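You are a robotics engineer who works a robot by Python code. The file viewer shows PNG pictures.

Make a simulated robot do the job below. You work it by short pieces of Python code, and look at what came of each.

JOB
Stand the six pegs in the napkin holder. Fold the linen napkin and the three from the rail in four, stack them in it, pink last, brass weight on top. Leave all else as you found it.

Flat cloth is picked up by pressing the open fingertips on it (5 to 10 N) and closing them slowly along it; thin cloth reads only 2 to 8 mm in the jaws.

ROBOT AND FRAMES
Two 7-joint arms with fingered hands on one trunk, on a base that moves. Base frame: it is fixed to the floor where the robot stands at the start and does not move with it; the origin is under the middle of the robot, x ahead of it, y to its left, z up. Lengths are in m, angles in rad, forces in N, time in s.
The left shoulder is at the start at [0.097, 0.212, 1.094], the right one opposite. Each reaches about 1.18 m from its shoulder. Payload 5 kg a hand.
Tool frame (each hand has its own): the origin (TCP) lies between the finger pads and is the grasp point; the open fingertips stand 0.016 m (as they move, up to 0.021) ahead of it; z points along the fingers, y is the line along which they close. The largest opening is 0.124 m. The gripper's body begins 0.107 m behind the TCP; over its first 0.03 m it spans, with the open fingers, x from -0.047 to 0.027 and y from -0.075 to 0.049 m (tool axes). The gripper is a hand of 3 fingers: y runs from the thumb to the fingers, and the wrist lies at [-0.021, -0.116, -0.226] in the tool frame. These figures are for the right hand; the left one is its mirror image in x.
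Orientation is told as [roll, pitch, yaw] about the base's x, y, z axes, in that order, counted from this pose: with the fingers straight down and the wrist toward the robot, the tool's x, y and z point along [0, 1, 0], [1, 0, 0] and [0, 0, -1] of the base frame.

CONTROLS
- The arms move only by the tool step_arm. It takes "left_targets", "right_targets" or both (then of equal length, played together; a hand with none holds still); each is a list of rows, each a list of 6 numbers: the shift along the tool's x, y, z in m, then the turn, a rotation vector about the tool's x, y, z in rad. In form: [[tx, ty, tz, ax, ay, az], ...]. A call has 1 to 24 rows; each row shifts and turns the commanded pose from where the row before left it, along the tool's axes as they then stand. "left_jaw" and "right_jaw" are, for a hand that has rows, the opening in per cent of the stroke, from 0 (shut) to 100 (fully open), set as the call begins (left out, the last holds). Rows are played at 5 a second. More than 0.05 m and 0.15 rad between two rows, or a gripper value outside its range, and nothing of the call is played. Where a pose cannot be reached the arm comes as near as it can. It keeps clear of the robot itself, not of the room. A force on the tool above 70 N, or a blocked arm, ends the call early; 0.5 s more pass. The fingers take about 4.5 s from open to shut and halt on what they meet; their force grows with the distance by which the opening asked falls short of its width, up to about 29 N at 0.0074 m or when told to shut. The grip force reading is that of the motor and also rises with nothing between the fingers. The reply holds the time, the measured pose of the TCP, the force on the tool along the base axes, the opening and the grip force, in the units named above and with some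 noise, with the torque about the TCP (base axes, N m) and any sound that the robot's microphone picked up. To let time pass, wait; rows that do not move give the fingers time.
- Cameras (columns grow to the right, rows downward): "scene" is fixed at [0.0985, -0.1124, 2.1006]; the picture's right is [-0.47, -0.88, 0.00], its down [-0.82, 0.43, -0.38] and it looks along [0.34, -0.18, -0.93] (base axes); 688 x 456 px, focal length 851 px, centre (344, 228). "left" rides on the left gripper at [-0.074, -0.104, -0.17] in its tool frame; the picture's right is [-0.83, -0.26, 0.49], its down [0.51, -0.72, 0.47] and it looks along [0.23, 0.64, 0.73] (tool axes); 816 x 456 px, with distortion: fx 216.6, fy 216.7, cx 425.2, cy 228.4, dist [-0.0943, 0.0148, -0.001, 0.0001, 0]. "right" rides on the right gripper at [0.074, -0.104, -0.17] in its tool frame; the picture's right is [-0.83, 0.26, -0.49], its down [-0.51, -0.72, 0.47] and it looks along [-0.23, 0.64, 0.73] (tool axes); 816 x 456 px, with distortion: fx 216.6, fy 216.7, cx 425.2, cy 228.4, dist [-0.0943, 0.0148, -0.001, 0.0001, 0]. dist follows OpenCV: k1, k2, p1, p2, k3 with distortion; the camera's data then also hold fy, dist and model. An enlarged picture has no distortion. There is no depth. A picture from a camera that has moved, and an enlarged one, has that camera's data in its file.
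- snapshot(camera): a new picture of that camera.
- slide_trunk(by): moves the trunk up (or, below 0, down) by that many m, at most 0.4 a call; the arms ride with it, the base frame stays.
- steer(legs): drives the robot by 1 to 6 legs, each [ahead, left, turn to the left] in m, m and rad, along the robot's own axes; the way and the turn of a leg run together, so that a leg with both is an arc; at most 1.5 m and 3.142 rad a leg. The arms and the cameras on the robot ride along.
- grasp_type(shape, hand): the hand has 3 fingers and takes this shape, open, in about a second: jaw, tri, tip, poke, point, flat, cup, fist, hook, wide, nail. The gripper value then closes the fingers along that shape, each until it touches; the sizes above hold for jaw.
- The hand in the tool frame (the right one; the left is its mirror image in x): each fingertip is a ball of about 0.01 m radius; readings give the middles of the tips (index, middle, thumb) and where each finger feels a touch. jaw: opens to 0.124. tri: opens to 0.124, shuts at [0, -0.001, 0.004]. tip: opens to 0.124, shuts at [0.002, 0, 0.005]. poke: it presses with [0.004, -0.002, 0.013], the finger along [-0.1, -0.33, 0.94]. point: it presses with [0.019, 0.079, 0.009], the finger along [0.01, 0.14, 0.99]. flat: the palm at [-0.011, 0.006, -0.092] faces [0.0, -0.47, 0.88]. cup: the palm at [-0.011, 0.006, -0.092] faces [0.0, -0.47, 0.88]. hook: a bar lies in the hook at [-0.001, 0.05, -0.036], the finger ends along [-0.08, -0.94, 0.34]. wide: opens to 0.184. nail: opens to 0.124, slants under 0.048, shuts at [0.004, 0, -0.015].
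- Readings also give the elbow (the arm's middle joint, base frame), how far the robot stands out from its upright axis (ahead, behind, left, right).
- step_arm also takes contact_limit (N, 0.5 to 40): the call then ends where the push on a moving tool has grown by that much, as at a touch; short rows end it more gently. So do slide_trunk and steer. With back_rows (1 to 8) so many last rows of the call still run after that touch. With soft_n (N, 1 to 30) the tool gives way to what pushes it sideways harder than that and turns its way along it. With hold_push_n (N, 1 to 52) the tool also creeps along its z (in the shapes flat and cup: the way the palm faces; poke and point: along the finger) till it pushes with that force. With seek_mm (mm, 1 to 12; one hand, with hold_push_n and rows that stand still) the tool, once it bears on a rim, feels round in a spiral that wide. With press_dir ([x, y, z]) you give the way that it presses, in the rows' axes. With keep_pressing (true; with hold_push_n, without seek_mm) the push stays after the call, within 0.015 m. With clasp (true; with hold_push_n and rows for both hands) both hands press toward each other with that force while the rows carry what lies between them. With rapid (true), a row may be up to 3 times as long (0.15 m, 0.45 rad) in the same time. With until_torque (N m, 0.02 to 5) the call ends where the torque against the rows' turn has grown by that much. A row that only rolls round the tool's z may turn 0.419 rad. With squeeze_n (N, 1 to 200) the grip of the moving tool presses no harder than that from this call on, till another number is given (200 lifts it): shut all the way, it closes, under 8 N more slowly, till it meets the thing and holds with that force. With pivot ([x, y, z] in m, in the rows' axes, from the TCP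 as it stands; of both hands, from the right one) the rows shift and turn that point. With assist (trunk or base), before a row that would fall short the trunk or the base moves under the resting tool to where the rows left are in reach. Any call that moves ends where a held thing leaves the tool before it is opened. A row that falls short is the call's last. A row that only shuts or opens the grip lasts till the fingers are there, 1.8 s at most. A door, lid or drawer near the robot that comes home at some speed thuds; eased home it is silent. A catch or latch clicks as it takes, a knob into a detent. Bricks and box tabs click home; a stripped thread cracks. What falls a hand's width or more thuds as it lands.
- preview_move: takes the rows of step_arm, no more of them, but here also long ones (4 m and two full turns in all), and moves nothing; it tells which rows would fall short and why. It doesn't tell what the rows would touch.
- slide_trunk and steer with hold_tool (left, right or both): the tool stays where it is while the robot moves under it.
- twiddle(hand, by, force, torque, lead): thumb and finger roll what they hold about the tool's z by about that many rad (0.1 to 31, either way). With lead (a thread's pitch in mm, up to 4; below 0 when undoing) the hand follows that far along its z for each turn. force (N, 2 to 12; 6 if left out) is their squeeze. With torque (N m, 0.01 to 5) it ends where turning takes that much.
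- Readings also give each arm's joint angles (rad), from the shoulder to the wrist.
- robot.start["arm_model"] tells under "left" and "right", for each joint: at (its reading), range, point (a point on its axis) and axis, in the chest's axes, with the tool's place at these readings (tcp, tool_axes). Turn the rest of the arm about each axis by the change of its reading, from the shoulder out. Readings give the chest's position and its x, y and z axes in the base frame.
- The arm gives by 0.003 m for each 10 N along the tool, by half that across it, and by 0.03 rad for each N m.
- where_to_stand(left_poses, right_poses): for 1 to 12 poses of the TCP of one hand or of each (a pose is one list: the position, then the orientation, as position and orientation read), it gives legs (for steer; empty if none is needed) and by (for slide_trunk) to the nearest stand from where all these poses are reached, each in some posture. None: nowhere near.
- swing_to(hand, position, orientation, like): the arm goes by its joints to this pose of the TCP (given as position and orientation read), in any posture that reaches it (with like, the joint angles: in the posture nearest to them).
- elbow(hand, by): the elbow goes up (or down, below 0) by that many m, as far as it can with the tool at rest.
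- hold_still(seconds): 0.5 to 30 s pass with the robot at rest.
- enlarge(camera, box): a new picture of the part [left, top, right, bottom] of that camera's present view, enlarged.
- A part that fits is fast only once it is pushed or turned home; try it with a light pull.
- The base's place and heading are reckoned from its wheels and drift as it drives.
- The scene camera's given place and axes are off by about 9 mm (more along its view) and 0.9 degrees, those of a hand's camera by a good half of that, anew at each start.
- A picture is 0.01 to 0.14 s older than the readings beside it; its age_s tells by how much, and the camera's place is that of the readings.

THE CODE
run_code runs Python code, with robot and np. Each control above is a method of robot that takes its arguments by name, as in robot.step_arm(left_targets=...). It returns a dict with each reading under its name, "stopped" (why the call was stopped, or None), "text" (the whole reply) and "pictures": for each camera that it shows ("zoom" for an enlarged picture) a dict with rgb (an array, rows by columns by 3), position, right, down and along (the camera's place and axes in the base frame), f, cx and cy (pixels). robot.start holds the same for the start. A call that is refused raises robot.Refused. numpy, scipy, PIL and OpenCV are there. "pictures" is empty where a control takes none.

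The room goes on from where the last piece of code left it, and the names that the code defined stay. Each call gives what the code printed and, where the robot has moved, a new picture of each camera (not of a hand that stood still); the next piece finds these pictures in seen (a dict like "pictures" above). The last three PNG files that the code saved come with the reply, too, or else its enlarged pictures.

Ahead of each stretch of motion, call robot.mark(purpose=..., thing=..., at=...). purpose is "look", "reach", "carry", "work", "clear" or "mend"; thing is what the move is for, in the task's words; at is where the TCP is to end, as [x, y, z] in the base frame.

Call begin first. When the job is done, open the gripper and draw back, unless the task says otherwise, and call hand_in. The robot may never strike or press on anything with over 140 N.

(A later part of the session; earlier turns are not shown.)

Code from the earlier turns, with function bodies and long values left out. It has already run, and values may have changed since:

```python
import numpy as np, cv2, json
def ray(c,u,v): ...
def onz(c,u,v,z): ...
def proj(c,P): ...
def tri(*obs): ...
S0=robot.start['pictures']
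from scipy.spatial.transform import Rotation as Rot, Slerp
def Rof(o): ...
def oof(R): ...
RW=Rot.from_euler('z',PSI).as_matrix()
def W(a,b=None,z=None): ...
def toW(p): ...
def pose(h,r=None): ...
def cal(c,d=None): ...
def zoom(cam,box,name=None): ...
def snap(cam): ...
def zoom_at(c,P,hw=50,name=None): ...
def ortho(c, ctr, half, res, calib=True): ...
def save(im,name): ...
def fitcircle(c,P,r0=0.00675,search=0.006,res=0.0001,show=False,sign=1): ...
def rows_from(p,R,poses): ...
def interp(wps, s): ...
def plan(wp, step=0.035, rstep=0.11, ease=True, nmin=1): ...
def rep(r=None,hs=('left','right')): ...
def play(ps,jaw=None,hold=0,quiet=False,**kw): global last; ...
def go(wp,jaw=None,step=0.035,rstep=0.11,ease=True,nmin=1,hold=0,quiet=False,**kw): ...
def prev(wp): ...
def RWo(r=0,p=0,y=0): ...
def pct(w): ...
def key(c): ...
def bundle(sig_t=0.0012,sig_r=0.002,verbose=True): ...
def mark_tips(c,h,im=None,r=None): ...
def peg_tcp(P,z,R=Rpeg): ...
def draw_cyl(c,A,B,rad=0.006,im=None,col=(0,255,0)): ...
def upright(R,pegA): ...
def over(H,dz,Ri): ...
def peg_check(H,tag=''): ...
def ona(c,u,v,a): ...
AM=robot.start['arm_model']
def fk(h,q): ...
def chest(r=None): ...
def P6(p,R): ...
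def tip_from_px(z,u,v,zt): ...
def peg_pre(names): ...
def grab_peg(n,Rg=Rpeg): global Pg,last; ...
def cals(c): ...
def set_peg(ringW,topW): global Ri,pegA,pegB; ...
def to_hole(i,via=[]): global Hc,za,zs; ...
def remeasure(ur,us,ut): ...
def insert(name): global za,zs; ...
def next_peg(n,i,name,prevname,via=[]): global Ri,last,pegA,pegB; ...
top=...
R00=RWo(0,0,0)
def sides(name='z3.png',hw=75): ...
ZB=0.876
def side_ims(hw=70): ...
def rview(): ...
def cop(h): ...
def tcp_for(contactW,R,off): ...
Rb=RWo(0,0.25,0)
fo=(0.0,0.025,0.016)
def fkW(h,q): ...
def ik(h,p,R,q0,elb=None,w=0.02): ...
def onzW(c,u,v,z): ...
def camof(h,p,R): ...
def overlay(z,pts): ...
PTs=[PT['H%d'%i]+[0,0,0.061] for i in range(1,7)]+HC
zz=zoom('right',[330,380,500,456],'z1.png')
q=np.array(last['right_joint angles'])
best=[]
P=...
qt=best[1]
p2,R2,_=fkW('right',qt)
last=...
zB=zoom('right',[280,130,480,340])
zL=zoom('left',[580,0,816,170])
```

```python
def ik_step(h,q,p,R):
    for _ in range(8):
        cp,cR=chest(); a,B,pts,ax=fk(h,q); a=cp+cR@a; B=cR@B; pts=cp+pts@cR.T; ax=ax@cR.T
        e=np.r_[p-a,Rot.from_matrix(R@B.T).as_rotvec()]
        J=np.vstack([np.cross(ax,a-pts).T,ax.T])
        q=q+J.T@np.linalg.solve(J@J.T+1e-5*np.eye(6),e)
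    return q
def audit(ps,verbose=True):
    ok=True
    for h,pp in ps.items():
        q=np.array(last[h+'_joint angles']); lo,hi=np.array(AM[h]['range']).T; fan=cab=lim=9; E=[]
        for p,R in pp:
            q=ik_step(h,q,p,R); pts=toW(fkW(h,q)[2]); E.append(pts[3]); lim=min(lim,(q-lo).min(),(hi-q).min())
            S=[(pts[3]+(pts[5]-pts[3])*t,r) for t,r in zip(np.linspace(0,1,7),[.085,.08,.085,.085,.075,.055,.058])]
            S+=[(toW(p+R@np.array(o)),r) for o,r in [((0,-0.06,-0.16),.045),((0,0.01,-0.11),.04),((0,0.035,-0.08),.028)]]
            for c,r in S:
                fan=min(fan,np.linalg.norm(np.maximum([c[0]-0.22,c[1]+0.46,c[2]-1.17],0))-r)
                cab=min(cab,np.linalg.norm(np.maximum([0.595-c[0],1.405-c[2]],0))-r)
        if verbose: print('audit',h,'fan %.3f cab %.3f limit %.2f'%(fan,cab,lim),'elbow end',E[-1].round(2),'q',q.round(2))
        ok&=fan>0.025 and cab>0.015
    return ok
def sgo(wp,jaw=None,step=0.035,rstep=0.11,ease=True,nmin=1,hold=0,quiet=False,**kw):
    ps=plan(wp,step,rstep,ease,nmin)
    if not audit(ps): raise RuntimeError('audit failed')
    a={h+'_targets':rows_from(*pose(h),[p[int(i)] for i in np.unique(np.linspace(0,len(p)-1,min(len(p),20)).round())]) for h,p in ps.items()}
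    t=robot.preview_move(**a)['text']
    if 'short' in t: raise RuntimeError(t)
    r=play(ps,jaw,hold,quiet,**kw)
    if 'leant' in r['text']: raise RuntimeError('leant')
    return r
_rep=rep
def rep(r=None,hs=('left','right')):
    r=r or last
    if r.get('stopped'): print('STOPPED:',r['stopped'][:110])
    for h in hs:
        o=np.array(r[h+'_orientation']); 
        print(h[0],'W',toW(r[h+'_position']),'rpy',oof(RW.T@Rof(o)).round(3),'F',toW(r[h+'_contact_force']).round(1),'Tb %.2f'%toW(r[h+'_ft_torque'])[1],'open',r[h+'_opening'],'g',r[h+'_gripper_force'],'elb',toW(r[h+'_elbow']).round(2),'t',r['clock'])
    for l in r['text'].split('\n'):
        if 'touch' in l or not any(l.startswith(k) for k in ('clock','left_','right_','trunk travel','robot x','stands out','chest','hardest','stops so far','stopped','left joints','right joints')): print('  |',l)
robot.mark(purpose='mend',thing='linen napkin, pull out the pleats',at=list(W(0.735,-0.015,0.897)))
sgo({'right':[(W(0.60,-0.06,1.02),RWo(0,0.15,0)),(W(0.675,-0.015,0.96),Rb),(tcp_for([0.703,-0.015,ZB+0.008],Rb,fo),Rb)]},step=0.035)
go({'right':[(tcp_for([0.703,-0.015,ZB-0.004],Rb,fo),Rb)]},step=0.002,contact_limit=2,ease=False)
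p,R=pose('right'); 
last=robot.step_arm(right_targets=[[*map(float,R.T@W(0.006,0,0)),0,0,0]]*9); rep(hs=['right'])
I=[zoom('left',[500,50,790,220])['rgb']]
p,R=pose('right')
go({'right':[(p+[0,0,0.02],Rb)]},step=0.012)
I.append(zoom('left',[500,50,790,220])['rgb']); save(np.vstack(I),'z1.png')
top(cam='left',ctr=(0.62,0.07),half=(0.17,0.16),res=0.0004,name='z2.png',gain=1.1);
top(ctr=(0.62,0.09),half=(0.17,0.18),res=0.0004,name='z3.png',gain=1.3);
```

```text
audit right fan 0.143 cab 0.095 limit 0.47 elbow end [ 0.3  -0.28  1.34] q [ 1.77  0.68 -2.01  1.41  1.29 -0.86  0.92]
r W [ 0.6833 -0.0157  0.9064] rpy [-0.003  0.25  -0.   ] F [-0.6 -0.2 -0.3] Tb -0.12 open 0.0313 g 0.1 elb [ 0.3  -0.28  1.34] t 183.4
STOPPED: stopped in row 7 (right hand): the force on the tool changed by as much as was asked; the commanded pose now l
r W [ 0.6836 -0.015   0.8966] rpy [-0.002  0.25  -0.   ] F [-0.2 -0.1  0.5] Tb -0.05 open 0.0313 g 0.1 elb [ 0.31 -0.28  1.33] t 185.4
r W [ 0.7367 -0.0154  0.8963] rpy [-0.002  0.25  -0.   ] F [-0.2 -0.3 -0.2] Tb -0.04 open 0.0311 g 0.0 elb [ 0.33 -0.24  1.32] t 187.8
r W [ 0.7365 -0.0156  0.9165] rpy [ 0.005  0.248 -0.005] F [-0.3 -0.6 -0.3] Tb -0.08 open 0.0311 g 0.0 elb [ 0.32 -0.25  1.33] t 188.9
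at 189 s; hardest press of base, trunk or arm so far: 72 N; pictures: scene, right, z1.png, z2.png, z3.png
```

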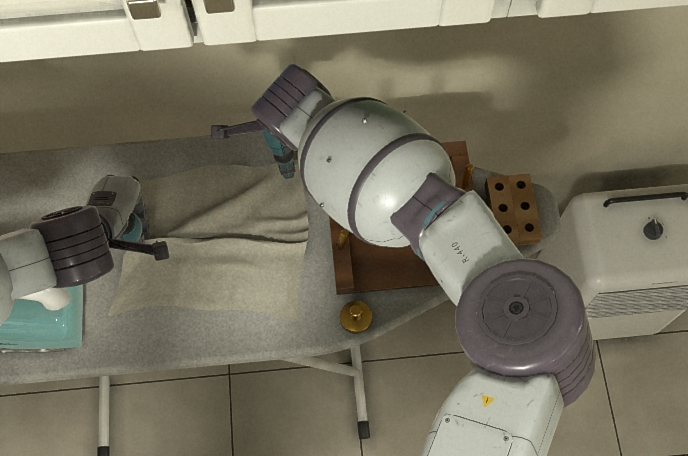

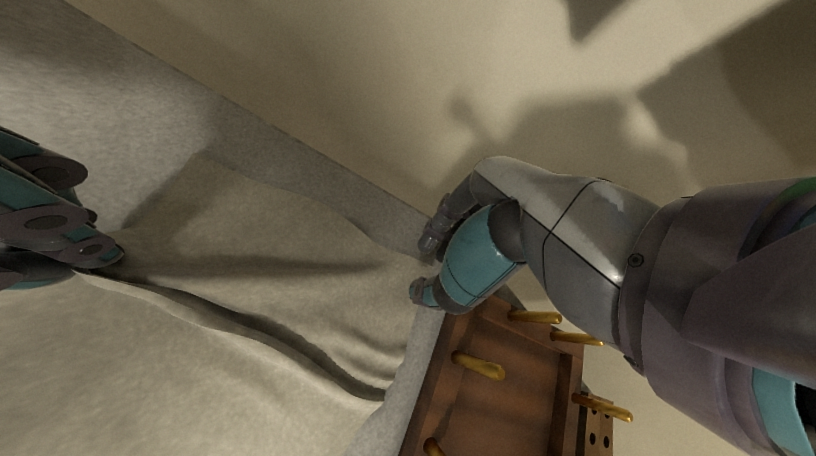

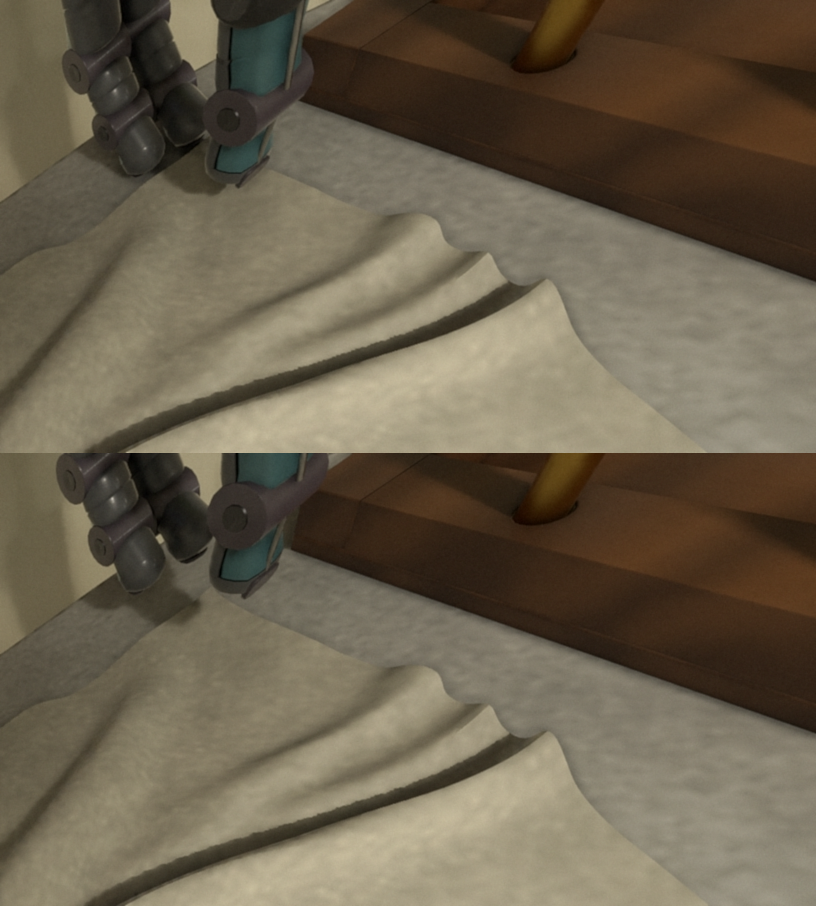

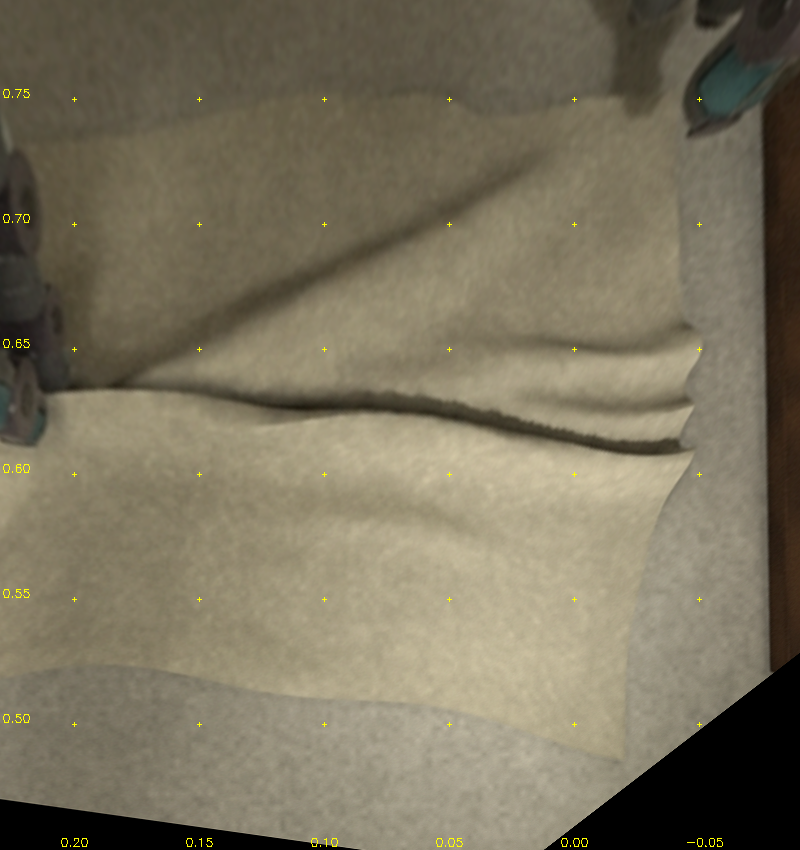

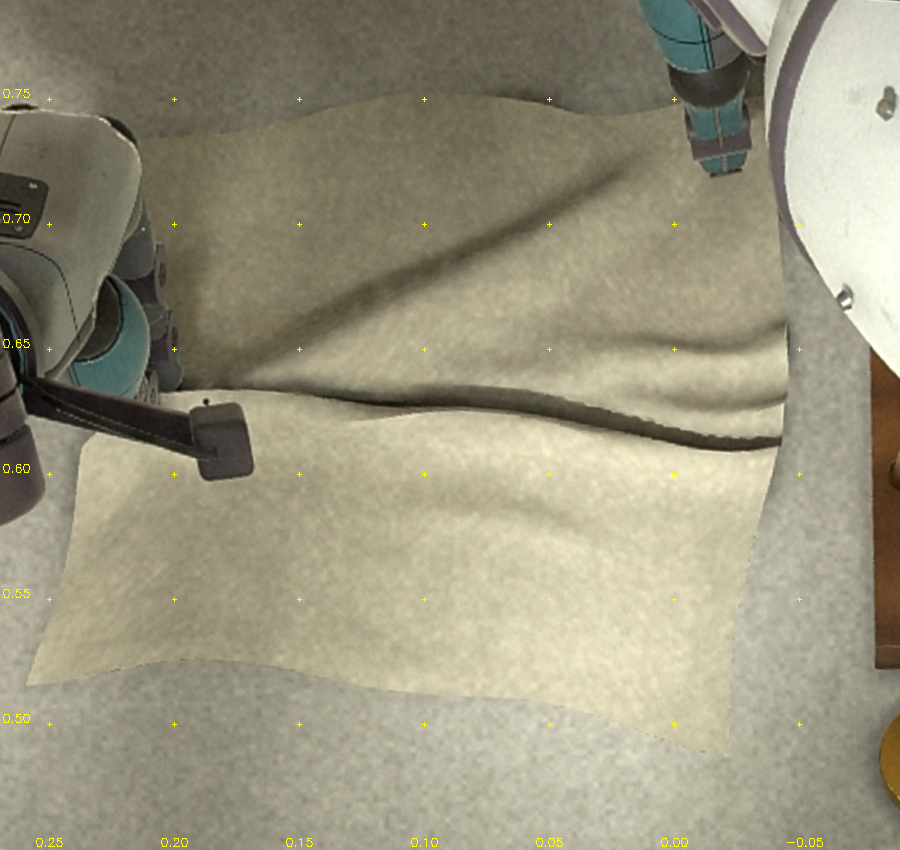

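```python
def thumb_off(h): 
    t=np.array(last[h+'_fingertips'][2]); return np.array([0.0,t[1]-0.006,0.0165])
Rt=RWo(0,-0.12,0); to=thumb_off('right')
sgo({'right':[(W(0.68,-0.013,0.925),RWo(0,0.05,0)),(tcp_for([0.59,-0.012,ZB+0.025],Rt,to),Rt),(tcp_for([0.59,-0.012,ZB+0.008],Rt,to),Rt)]},step=0.025,rstep=0.08)
go({'right':[(tcp_for([0.59,-0.012,ZB-0.004],Rt,to),Rt)]},step=0.002,contact_limit=2.5,ease=False)
def rel(h,d,n,**kw):
    global last
    hs=[h] if isinstance(h,str) else h
    a={}
    for k in hs:
        dd=d[k] if isinstance(d,dict) else d
        a[k+'_targets']=[[*map(float,pose(k)[1].T@W(dd)/n),0,0,0]]*n
    last=robot.step_arm(**a,**kw); rep(hs=hs)
rel('right',[0,0,-0.0012],1)
I=[rview()]
rel('right',[-0.03,0,0],6)
I.append(rview()); save(np.vstack(I),'z1.png')
top(cam='left',ctr=(0.62,0.07),half=(0.17,0.16),res=0.0004,name='z2.png',gain=1.1);
```

```text
audit right fan 0.100 cab 0.105 limit 0.55 elbow end [ 0.24 -0.35  1.32] q [ 1.71  0.88 -2.01  1.83  0.5  -0.87  1.53]
r W [ 0.6207 -0.0118  0.9044] rpy [-0.002 -0.119 -0.002] F [0.1 0.4 0. ] Tb 0.01 open 0.0311 g 0.1 elb [ 0.24 -0.35  1.31] t 190.7
STOPPED: stopped in row 7 (right hand): the force on the tool changed by as much as was asked; the commanded pose now l
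r W [ 0.6194 -0.012   0.8948] rpy [-0.001 -0.117  0.003] F [0.2 0.1 0.3] Tb 0.03 open 0.0311 g 0.1 elb [ 0.24 -0.35  1.31] t 192.7
  | right_touch: [-, -, [0.0044, -0.0305, 0.016]]
r W [ 0.6194 -0.012   0.8947] rpy [-0.001 -0.117  0.003] F [-0.1 -0.1  2.2] Tb 0.09 open 0.0313 g 0.0 elb [ 0.24 -0.35  1.31] t 193.0
  | right_touch: [-, -, [0.0049, -0.0301, 0.0157]]
r W [ 0.5902 -0.0118  0.8952] rpy [-0.    -0.117  0.003] F [ 1.9 -0.7  4.6] Tb 0.08 open 0.0288 g 0.1 elb [ 0.23 -0.36  1.3 ] t 194.7
  | right_touch: [-, -, [0.0049, -0.0287, 0.0163]]
at 195 s; hardest press of base, trunk or arm so far: 72 N; pictures: scene, right, z1.png, z2.png
```

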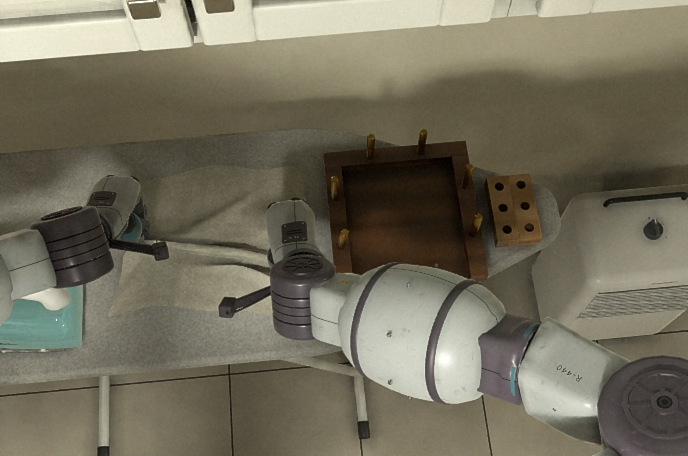

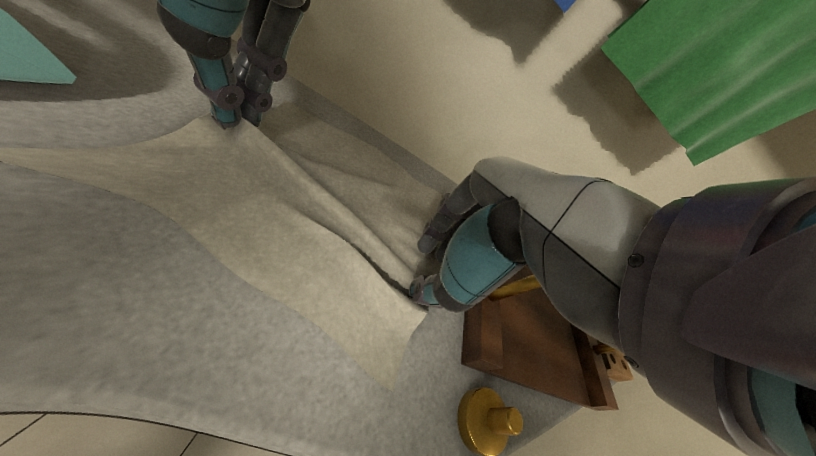

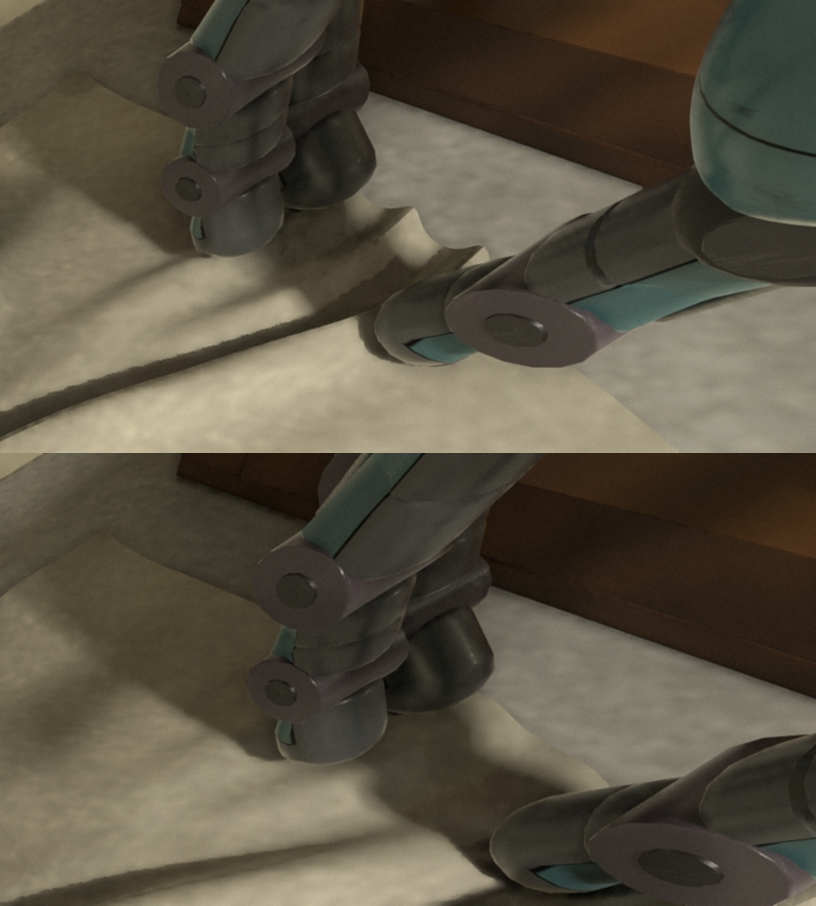

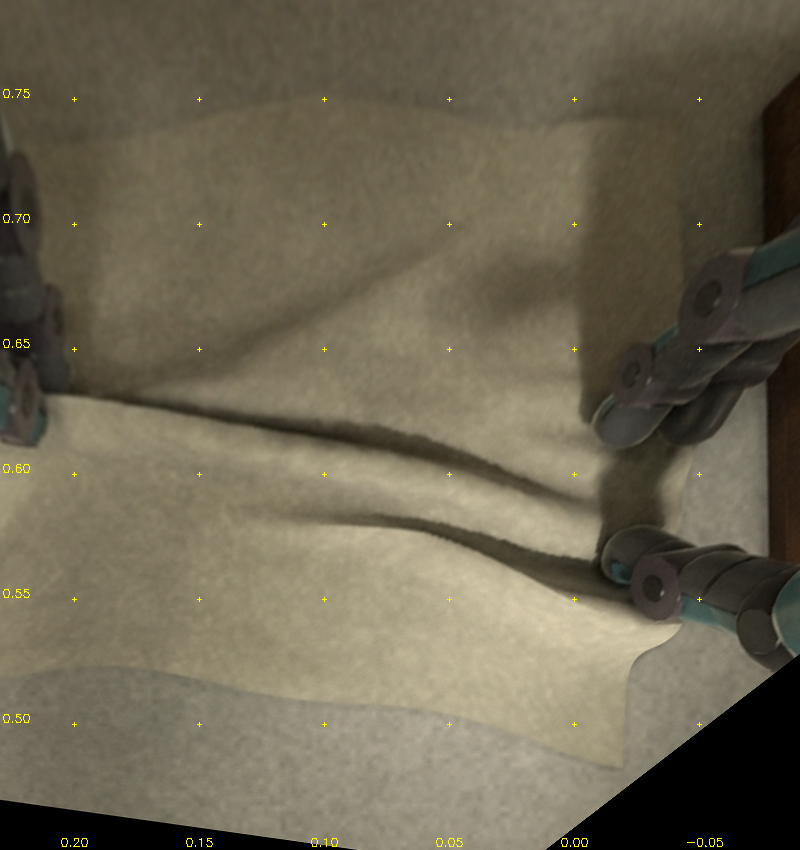

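```python
robot.mark(purpose='work',thing='linen napkin, push up the fold',at=list(W(0.63,-0.012,0.894)))
rel('right',[0.02,0,0],5); I=[rview()]
rel('right',[0.02,0,0],5); I.append(rview()); save(np.vstack(I),'z1.png')
top(cam='left',ctr=(0.62,0.07),half=(0.17,0.16),res=0.0004,name='z2.png',gain=1.1);
zoom('right',[340,210,480,330],'z3.png');
```

```text
r W [ 0.6081 -0.0107  0.8948] rpy [ 0.    -0.11   0.005] F [-1.8 -0.3  4.8] Tb 0.17 open 0.0307 g 0.1 elb [ 0.24 -0.35  1.31] t 196.1
  | right_touch: [-, -, [0.0048, -0.0298, 0.0159]]
r W [ 0.6289 -0.0121  0.8948] rpy [-0.002 -0.114  0.003] F [-1.   0.1  1.7] Tb -0.00 open 0.0302 g 0.0 elb [ 0.25 -0.35  1.31] t 197.7
  | right_touch: [-, -, [0.0055, -0.0313, 0.0165]]
at 198 s; hardest press of base, trunk or arm so far: 72 N; pictures: scene, right, z1.png, z2.png, z3.png
```

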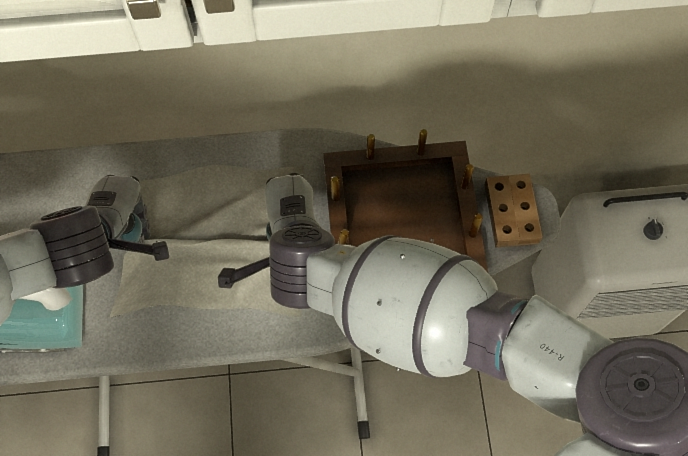

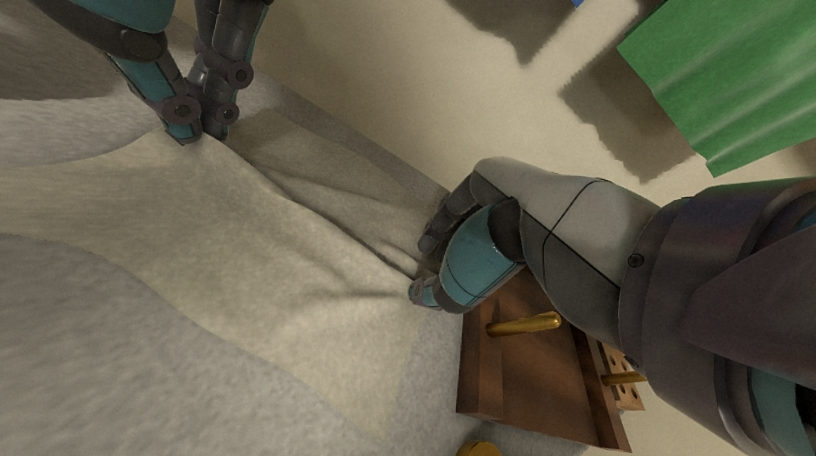

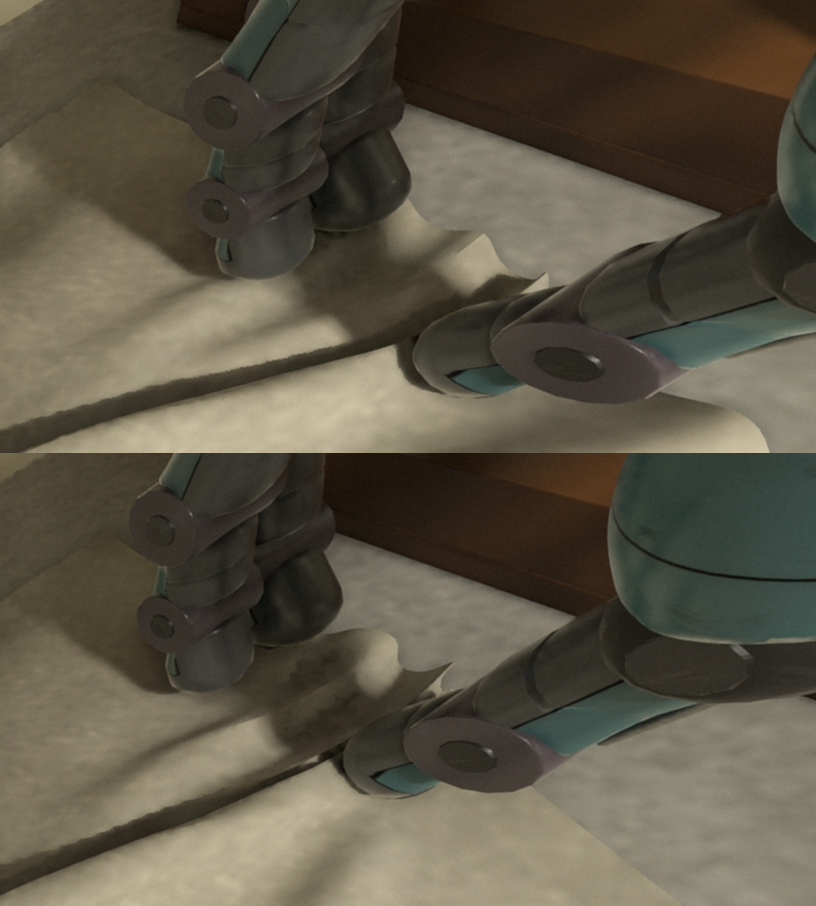

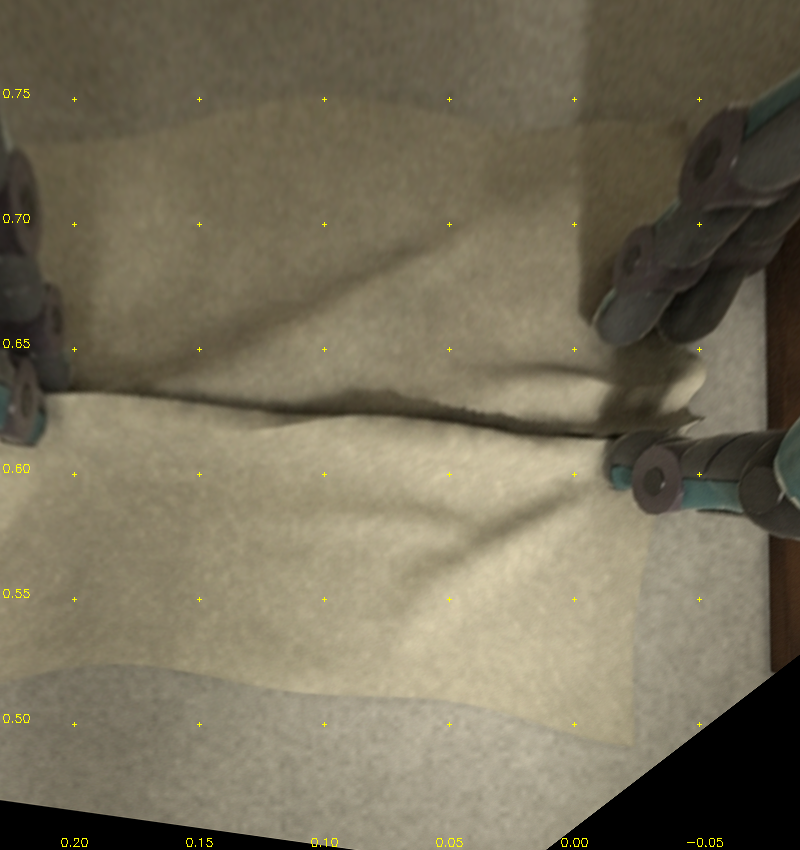

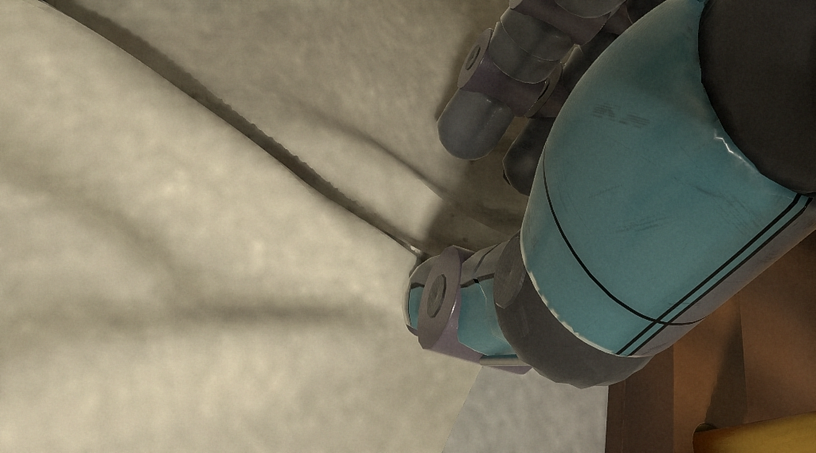

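```python
def Rsup(tilt,yaw=np.pi):  # left hand turned half round about its long axis; z tilted toward the wall
    return RW@Rot.from_euler('y',-tilt).as_matrix()@Rof([0,0,-yaw])
def sup_path(t,tilt=0.65):
    return RW@Rot.from_euler('y',-tilt*t).as_matrix()@Rof([0,0,-np.pi*t])
wpL=[(W(0.61,0.19,1.0),R00),(W(0.57,0.15,1.12),R00),(W(0.55,0.14,1.2),sup_path(0.15))]+[(W(0.54,0.14,1.22),sup_path(t)) for t in (0.4,0.7,1.0)]
hold=[(W(0.52,-0.13,1.17),Rsup(0.8)),(W(0.62,-0.13,1.09),Rsup(0.9)),(W(0.70,-0.13,1.02),Rsup(0.7)),(W(0.555,-0.13,0.915),Rsup(0.45))]
ps=plan({'left':wpL}); audit(ps); ps=plan({'left':wpL+hold}); audit(ps)
prev({'left':wpL+hold})
wpR=[(W(0.61,-0.02,0.96),RWo(0.1,-0.1,0)),(W(0.55,-0.04,1.06),RWo(0.7,0,0)),(W(0.52,-0.04,1.10),RWo(1.15,0,0))]
audit(plan({'right':wpR})); audit(plan({'right':wpR+[(W(0.55,0.1,1.10),RWo(1.3,0,0))]})); prev({'right':wpR});
```

```text
audit left fan 0.612 cab 0.017 limit 0.43 elbow end [0.35 0.54 1.46] q [ 2.01  0.31 -1.62  1.66  1.78 -1.58 -1.82]
audit left fan 0.341 cab 0.017 limit -0.49 elbow end [0.17 0.03 1.26] q [ 1.47 -0.89 -1.74 -0.38  1.66 -1.52 -2.64]
left hand would fall short: row 7, 8, 9, 10 (row 7: the arm would meet the other arm; short by 0.083 m and 0.035 rad; the last pose is in reach with the trunk moved by -0.1 m; with assist the robot looks for a place from which the rows are in reach)
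left fingertips at the last pose, as now bent (base frame): [[0.462, -0.328, 0.908], [0.456, -0.351, 0.91], [0.471, -0.341, 0.915]]
audit right fan 0.026 cab 0.186 limit 0.14 elbow end [ 0.04 -0.47  1.3 ] q [ 1.36  1.37 -1.49  1.93  2.72 -0.27 -0.13]
audit right fan -0.001 cab 0.186 limit 0.08 elbow end [ 0.12 -0.42  1.24] q [ 1.27  1.13 -1.42  1.94  2.79 -0.06 -0.14]
every row is in reach
right fingertips at the last pose, as now bent (base frame): [[0.487, -0.243, 1.104], [0.485, -0.252, 1.083], [0.439, -0.227, 1.096]]
at 198 s; hardest press of base, trunk or arm so far: 72 N; pictures: scene
```

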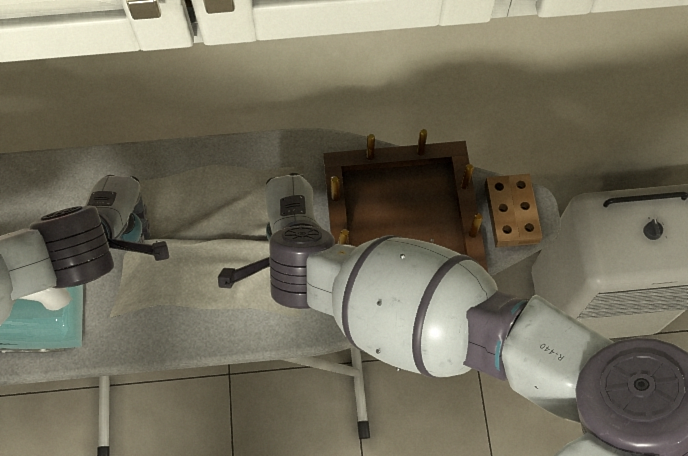

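```python
robot.mark(purpose='clear',thing='linen napkin',at=list(W(0.6,-0.02,0.98)))
sgo({'right':[(W(0.625,-0.012,0.93),RWo(0,-0.1,0)),(W(0.61,-0.02,0.99),RWo(0.2,-0.05,0))]},step=0.03,jaw={'right':pct(0.06)})
robot.mark(purpose='reach',thing='stance for the holder and the rail',at=list(W(0.61,-0.02,0.99)))
last=robot.steer(legs=[[0.14,0.0,-0.012]],hold_tool='both'); rep(); print(last['robot x, y, heading'],last['left_joint angles'],last['right_joint angles'])
zB=zoom('right',[300,150,560,456]); zL=zoom('left',[580,0,816,170])
save(overlay(zB,PTs),'z1.png'); save(overlay(zL,PTs),'z2.png')
```

```text
audit right fan 0.099 cab 0.175 limit 0.59 elbow end [ 0.2  -0.39  1.35] q [ 1.82  1.01 -1.96  1.88  0.83 -0.73  1.35]
r W [ 0.6115 -0.02    0.9889] rpy [ 0.201 -0.058 -0.002] F [-0.3 -0.3 -0.3] Tb -0.07 open 0.0594 g 0.1 elb [ 0.2  -0.39  1.35] t 199.3
l W [0.6254 0.2124 0.9142] rpy [-0.005  0.063  0.005] F [0.1 0.2 0. ] Tb 0.03 open 0.0 g 29.1 elb [0.45 0.66 1.26] t 202.9
r W [ 0.6125 -0.0191  0.989 ] rpy [ 0.203 -0.054  0.   ] F [-0.1 -0.4  0. ] Tb -0.02 open 0.0594 g 0.2 elb [ 0.26 -0.44  1.34] t 202.9
[0.1022, 0.1818, -0.4] [1.562, 0.59, -1.789, 2.014, 0.648, -1.333, 1.625] [1.78, 1.197, -1.96, 2.231, 0.614, -0.86, 1.501]
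at 203 s; hardest press of base, trunk or arm so far: 72 N; pictures: scene, right, z1.png, z2.png
```

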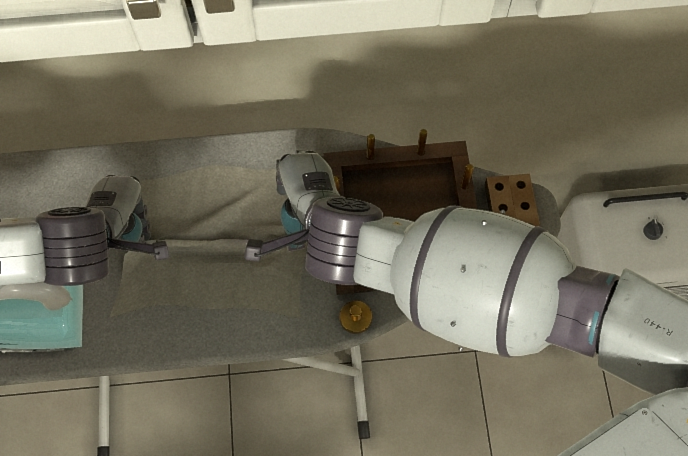

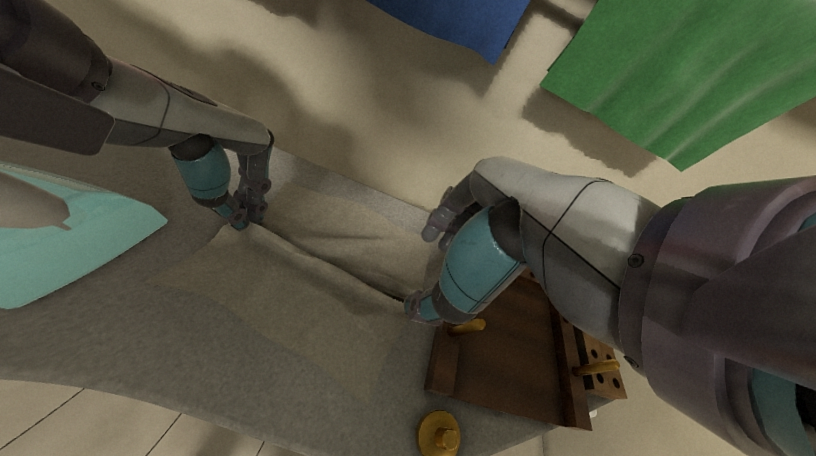

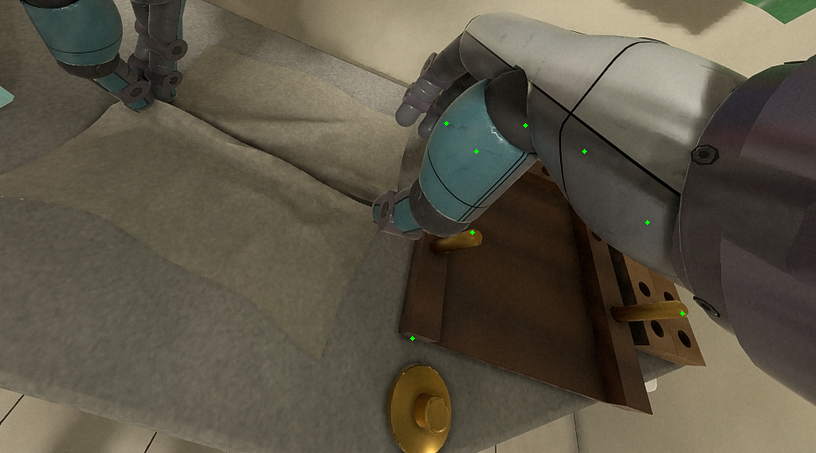

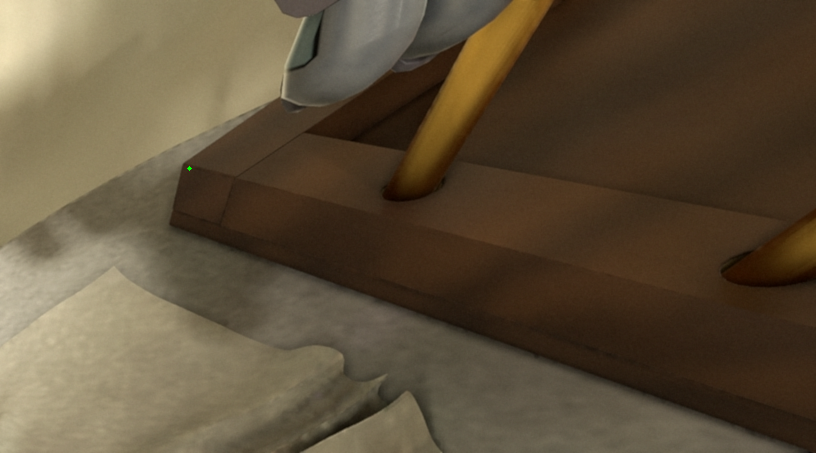

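```python
robot.mark(purpose='work',thing='linen napkin, first fold by lifting',at=list(W(0.58,0.17,1.10)))
sgo({'left':[(W(0.615,0.19,0.99),R00),(W(0.59,0.17,1.10),R00)],
     'right':[(W(0.58,-0.035,1.04),RWo(0.6,0,0)),(W(0.56,-0.05,1.08),RWo(1.05,0,0))]},step=0.015,rstep=0.07,hold=2)
def look(cam,P,hw,name=None,gain=1.0):
    c=snap(cam) if cam!='scene' else S0['scene']; z=zoom_at(c,P,hw)
    if name: save(np.clip(z['rgb']*gain,0,255).astype(np.uint8),name)
    return z
zr=look('right',W(0.6,0.15,0.98),190,'z1.png',1.4); zl=look('left',W(0.6,0.15,1.0),200,'z2.png',1.4); zs=look('scene',W(0.6,0.12,0.98),170,'z3.png',1.5)
```

```text
audit left fan 0.658 cab 0.048 limit 0.32 elbow end [0.48 0.63 1.35] q [ 1.77  0.53 -1.63  2.19  0.88 -1.59  1.66]
audit right fan 0.041 cab 0.171 limit 0.26 elbow end [ 0.1  -0.48  1.34] q [ 1.69  1.54 -1.92  2.15  2.61 -0.18 -0.12]
l W [0.5906 0.1705 1.0996] rpy [ 0.002  0.005 -0.004] F [ 0.   0.2 -0.2] Tb -0.00 open 0.0 g 28.9 elb [0.48 0.63 1.34] t 206.4
r W [ 0.5602 -0.0497  1.0794] rpy [ 1.049 -0.002  0.003] F [-0.4 -0.3  0. ] Tb -0.02 open 0.0594 g 0.0 elb [ 0.1  -0.48  1.34] t 206.4
at 207 s; hardest press of base, trunk or arm so far: 72 N; pictures: scene, right, left, z1.png, z2.png, z3.png
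```

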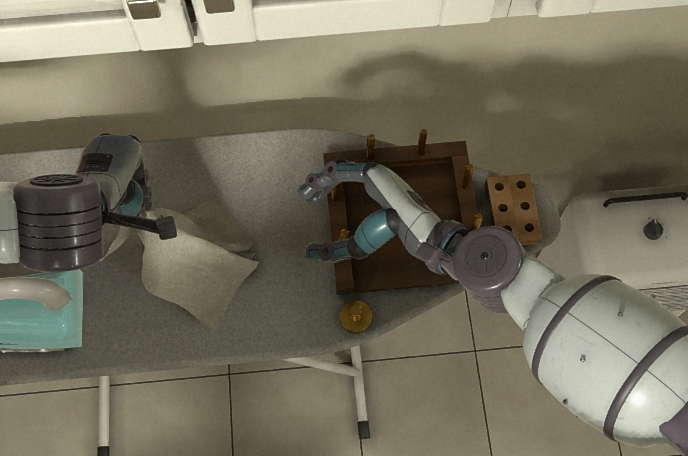

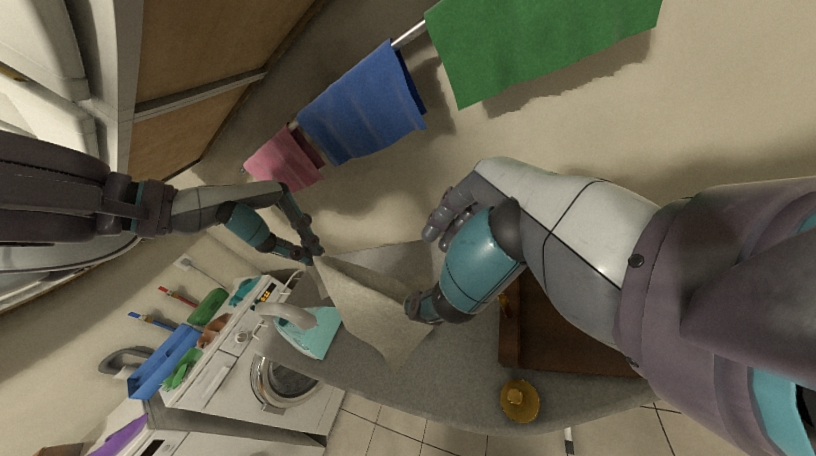

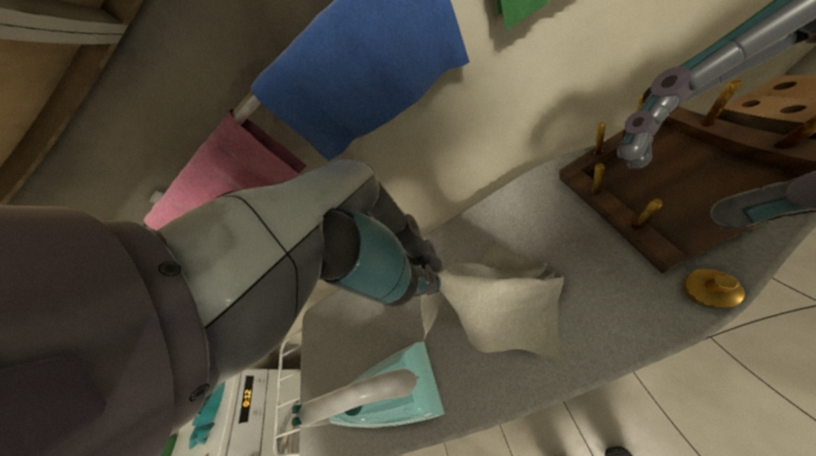

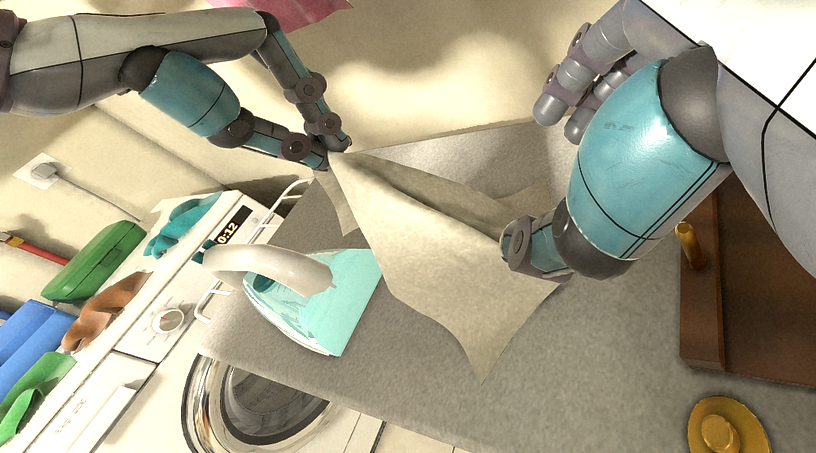

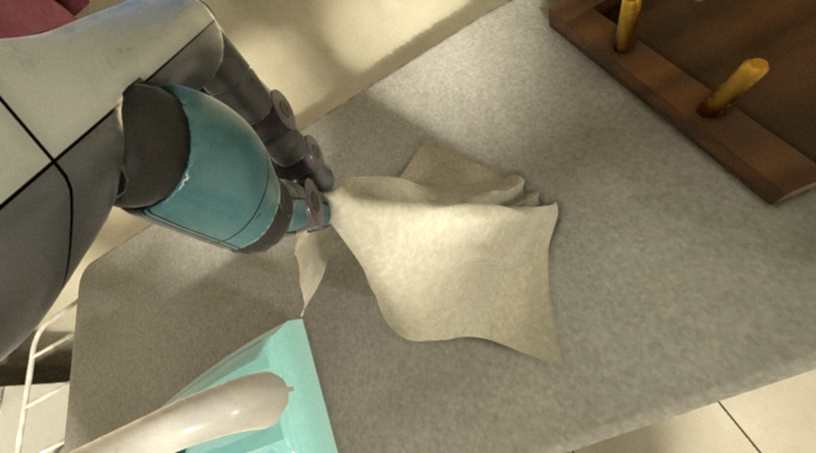

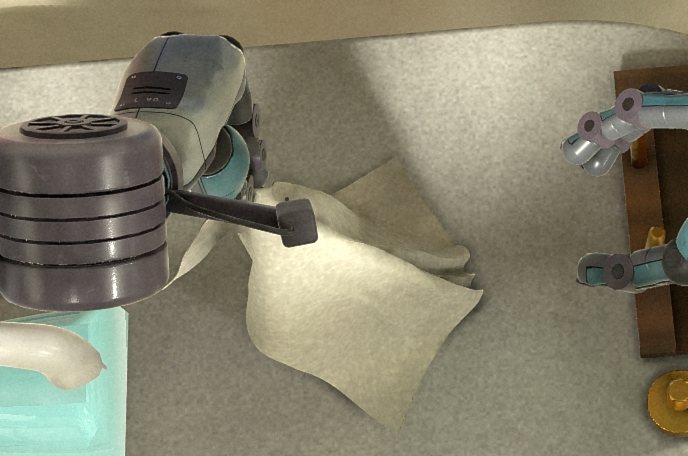

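```python
wpL=[(W(0.55,0.155,1.17),sup_path(0.05))]+[(W(0.53,0.15,z),sup_path(t,0.8)) for t,z in ((0.25,1.21),(0.5,1.22),(0.75,1.22),(1.0,1.22))]
audit(plan({'left':wpL}))
last=robot.elbow(hand='left',by=-0.12); rep(hs=['left'])
sgo({'left':wpL},step=0.02,rstep=0.12,hold=3)
zr=look('right',W(0.54,0.15,1.08),190,'z1.png',1.2); zl=look('left',W(0.54,0.15,1.1),200,'z2.png',1.4); zs=look('scene',W(0.54,0.15,1.05),170,'z3.png',1.5)
```

```text
audit left fan 0.613 cab 0.037 limit 0.15 elbow end [0.47 0.57 1.52] q [ 2.16  0.38 -1.69  2.14  1.73 -1.43 -1.41]
l W [0.5905 0.1702 1.0993] rpy [-0.003  0.     0.004] F [-0.1  0.4 -0.4] Tb -0.01 open 0.0 g 29.3 elb [0.46 0.62 1.23] t 208.0
audit left fan 0.613 cab 0.012 limit 0.15 elbow end [0.5  0.57 1.42] q [ 1.93  0.38 -1.46  2.14  1.62 -1.66 -1.39]
Traceback (most recent call last):
  File "code58", line 5, in <module>
    sgo({'left':wpL},step=0.02,rstep=0.12,hold=3)
    ~~~^^^^^^^^^^^^^^^^^^^^^^^^^^^^^^^^^^^^^^^^^^
  File "code52", line 25, in sgo
    if not audit(ps): raise RuntimeError('audit failed')
                      ^^^^^^^^^^^^^^^^^^^^^^^^^^^^^^^^^^
RuntimeError: audit failed
at 208 s; hardest press of base, trunk or arm so far: 72 N; pictures: scene
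```

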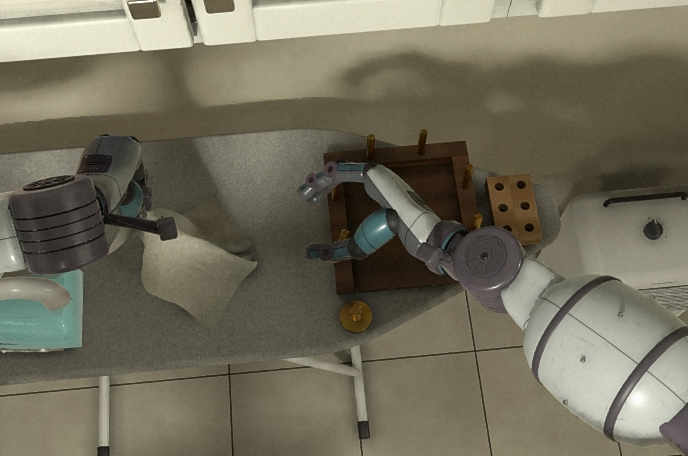

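```python
def Rg(lean,tilt,yaw):  # lean about a (+: fingers to the left), tilt toward the wall, yaw about own z
    return RW@Rot.from_euler('y',-tilt).as_matrix()@Rot.from_euler('x',lean).as_matrix()@Rof([0,0,yaw])
wpL=[(W(0.57,0.16,1.15),Rg(-0.15,0.03,-0.15))]+[(W(0.56,0.15,z),Rg(-0.2-0.65*t,0.55*t,-np.pi*t)) for t,z in ((0.25,1.19),(0.5,1.21),(0.75,1.22),(1.0,1.22))]
ps=plan({'left':wpL},0.02,0.12); audit(ps)
q=np.array(last['left_joint angles'])
for p,R in ps['left'][::4]:
    q=ik_step('left',q,p,R); print(q.round(2),toW(fkW('left',q)[2])[[3,5]].round(2).tolist())
cr=snap('right'); zc=zoom('right',[0,0,330,230],'z1.png')
```

```text
audit left fan 0.665 cab -0.053 limit 0.17 elbow end [0.43 0.69 1.26] q [ 1.5   0.67 -1.08  2.05  1.91 -1.37 -2.3 ]
[ 1.47  0.52 -1.3   2.21  0.74 -1.76  1.46] [[0.46, 0.63, 1.23], [0.47, 0.2, 1.33]]
[ 1.46  0.65 -1.21  2.32  0.79 -1.45  1.26] [[0.43, 0.68, 1.24], [0.45, 0.26, 1.36]]
[ 1.43  0.79 -1.18  2.32  0.92 -0.99  0.83] [[0.39, 0.74, 1.24], [0.47, 0.32, 1.36]]
[ 1.5   0.87 -1.27  2.26  1.26 -0.63  0.18] [[0.37, 0.77, 1.27], [0.5, 0.35, 1.35]]
[ 1.58  0.88 -1.34  2.15  1.92 -0.57 -0.8 ] [[0.37, 0.77, 1.29], [0.55, 0.36, 1.35]]
[ 1.52  0.82 -1.23  2.06  2.13 -0.82 -1.39] [[0.39, 0.75, 1.27], [0.58, 0.36, 1.36]]
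[ 1.52  0.75 -1.17  2.01  2.15 -1.06 -1.8 ] [[0.41, 0.72, 1.27], [0.6, 0.34, 1.39]]
[ 1.55  0.71 -1.17  2.02  2.04 -1.23 -2.13] [[0.42, 0.71, 1.28], [0.59, 0.32, 1.41]]
at 208 s; hardest press of base, trunk or arm so far: 72 N; pictures: z1.png
```

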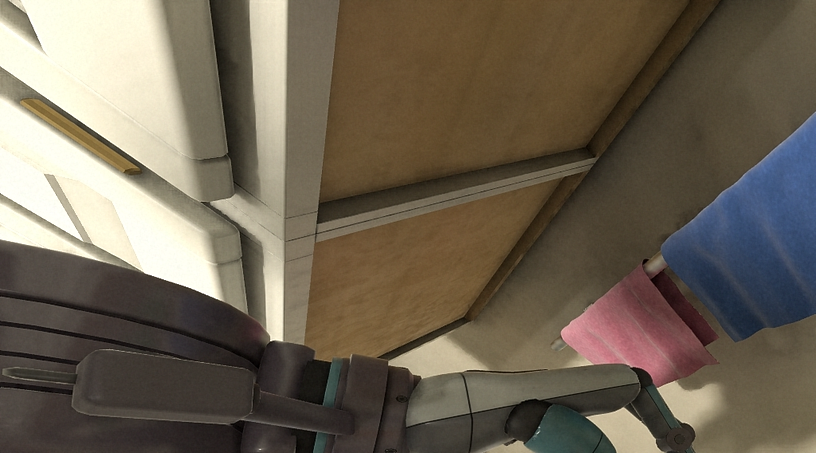

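```python
def onb(c,u,v,b):
    o,d=ray(cal(c),u,v); o=toW(o); d=toW(d); return o+d*(b-o[1])/d[1]
Pb=ona(zc,598,157,0.938); print('back',Pb)
for uv in [(316,236),(285,240),(285,217)]: print(uv,onb(zc,*uv,Pb[1]))
print('door corner',onb(zc,233,195,Pb[1]-0.02),onb(zc,203,203,Pb[1]-0.02),onb(zc,240,234,Pb[1]+0.02),'handle',onb(zc,140,170,Pb[1]+0.05))
for a_,z_,tilt,lean in [(0.5,1.2,0.9,0.7),(0.5,1.2,0.8,0.8),(0.49,1.19,0.8,0.7),(0.51,1.19,1.0,0.8)]:
    wpL=[(W(0.55,0.16,1.14),Rg(-0.15,0.1,-0.15))]+[(W(a_,0.14,z),Rg(-0.2-(lean-0.2)*t,tilt*t,-np.pi*t)) for t,z in ((0.25,z_-.02),(0.5,z_),(0.75,z_),(1.0,z_))]
    print(a_,z_,tilt,lean); audit(plan({'left':wpL},0.02,0.12))
```

```text
back [0.938  0.3531 1.4003]
(316, 236) [0.641  0.3531 1.3983]
(285, 240) [0.6248 0.3531 1.4008]
(285, 217) [0.6387 0.3531 1.4139]
door corner [0.6226 0.3331 1.4245] [0.607  0.3331 1.4234] [0.6163 0.3731 1.4175] handle [0.6235 0.4031 1.4754]
0.5 1.2 0.9 0.7
audit left fan 0.627 cab 0.060 limit 0.03 elbow end [0.42 0.71 1.42] q [ 1.96  0.73 -1.61  2.38  1.54 -1.   -1.95]
0.5 1.2 0.8 0.8
audit left fan 0.634 cab 0.042 limit 0.04 elbow end [0.42 0.73 1.37] q [ 1.8   0.76 -1.47  2.32  1.69 -1.04 -2.14]
0.49 1.19 0.8 0.7
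audit left fan 0.625 cab 0.059 limit 0.02 elbow end [0.42 0.71 1.4 ] q [ 1.9   0.73 -1.57  2.35  1.63 -1.03 -1.98]
0.51 1.19 1.0 0.8
audit left fan 0.632 cab 0.061 limit 0.04 elbow end [0.41 0.73 1.44] q [ 2.04  0.76 -1.77  2.4   1.45 -0.82 -2.05]
at 208 s; hardest press of base, trunk or arm so far: 72 N; pictures: none, as the robot has not moved
```

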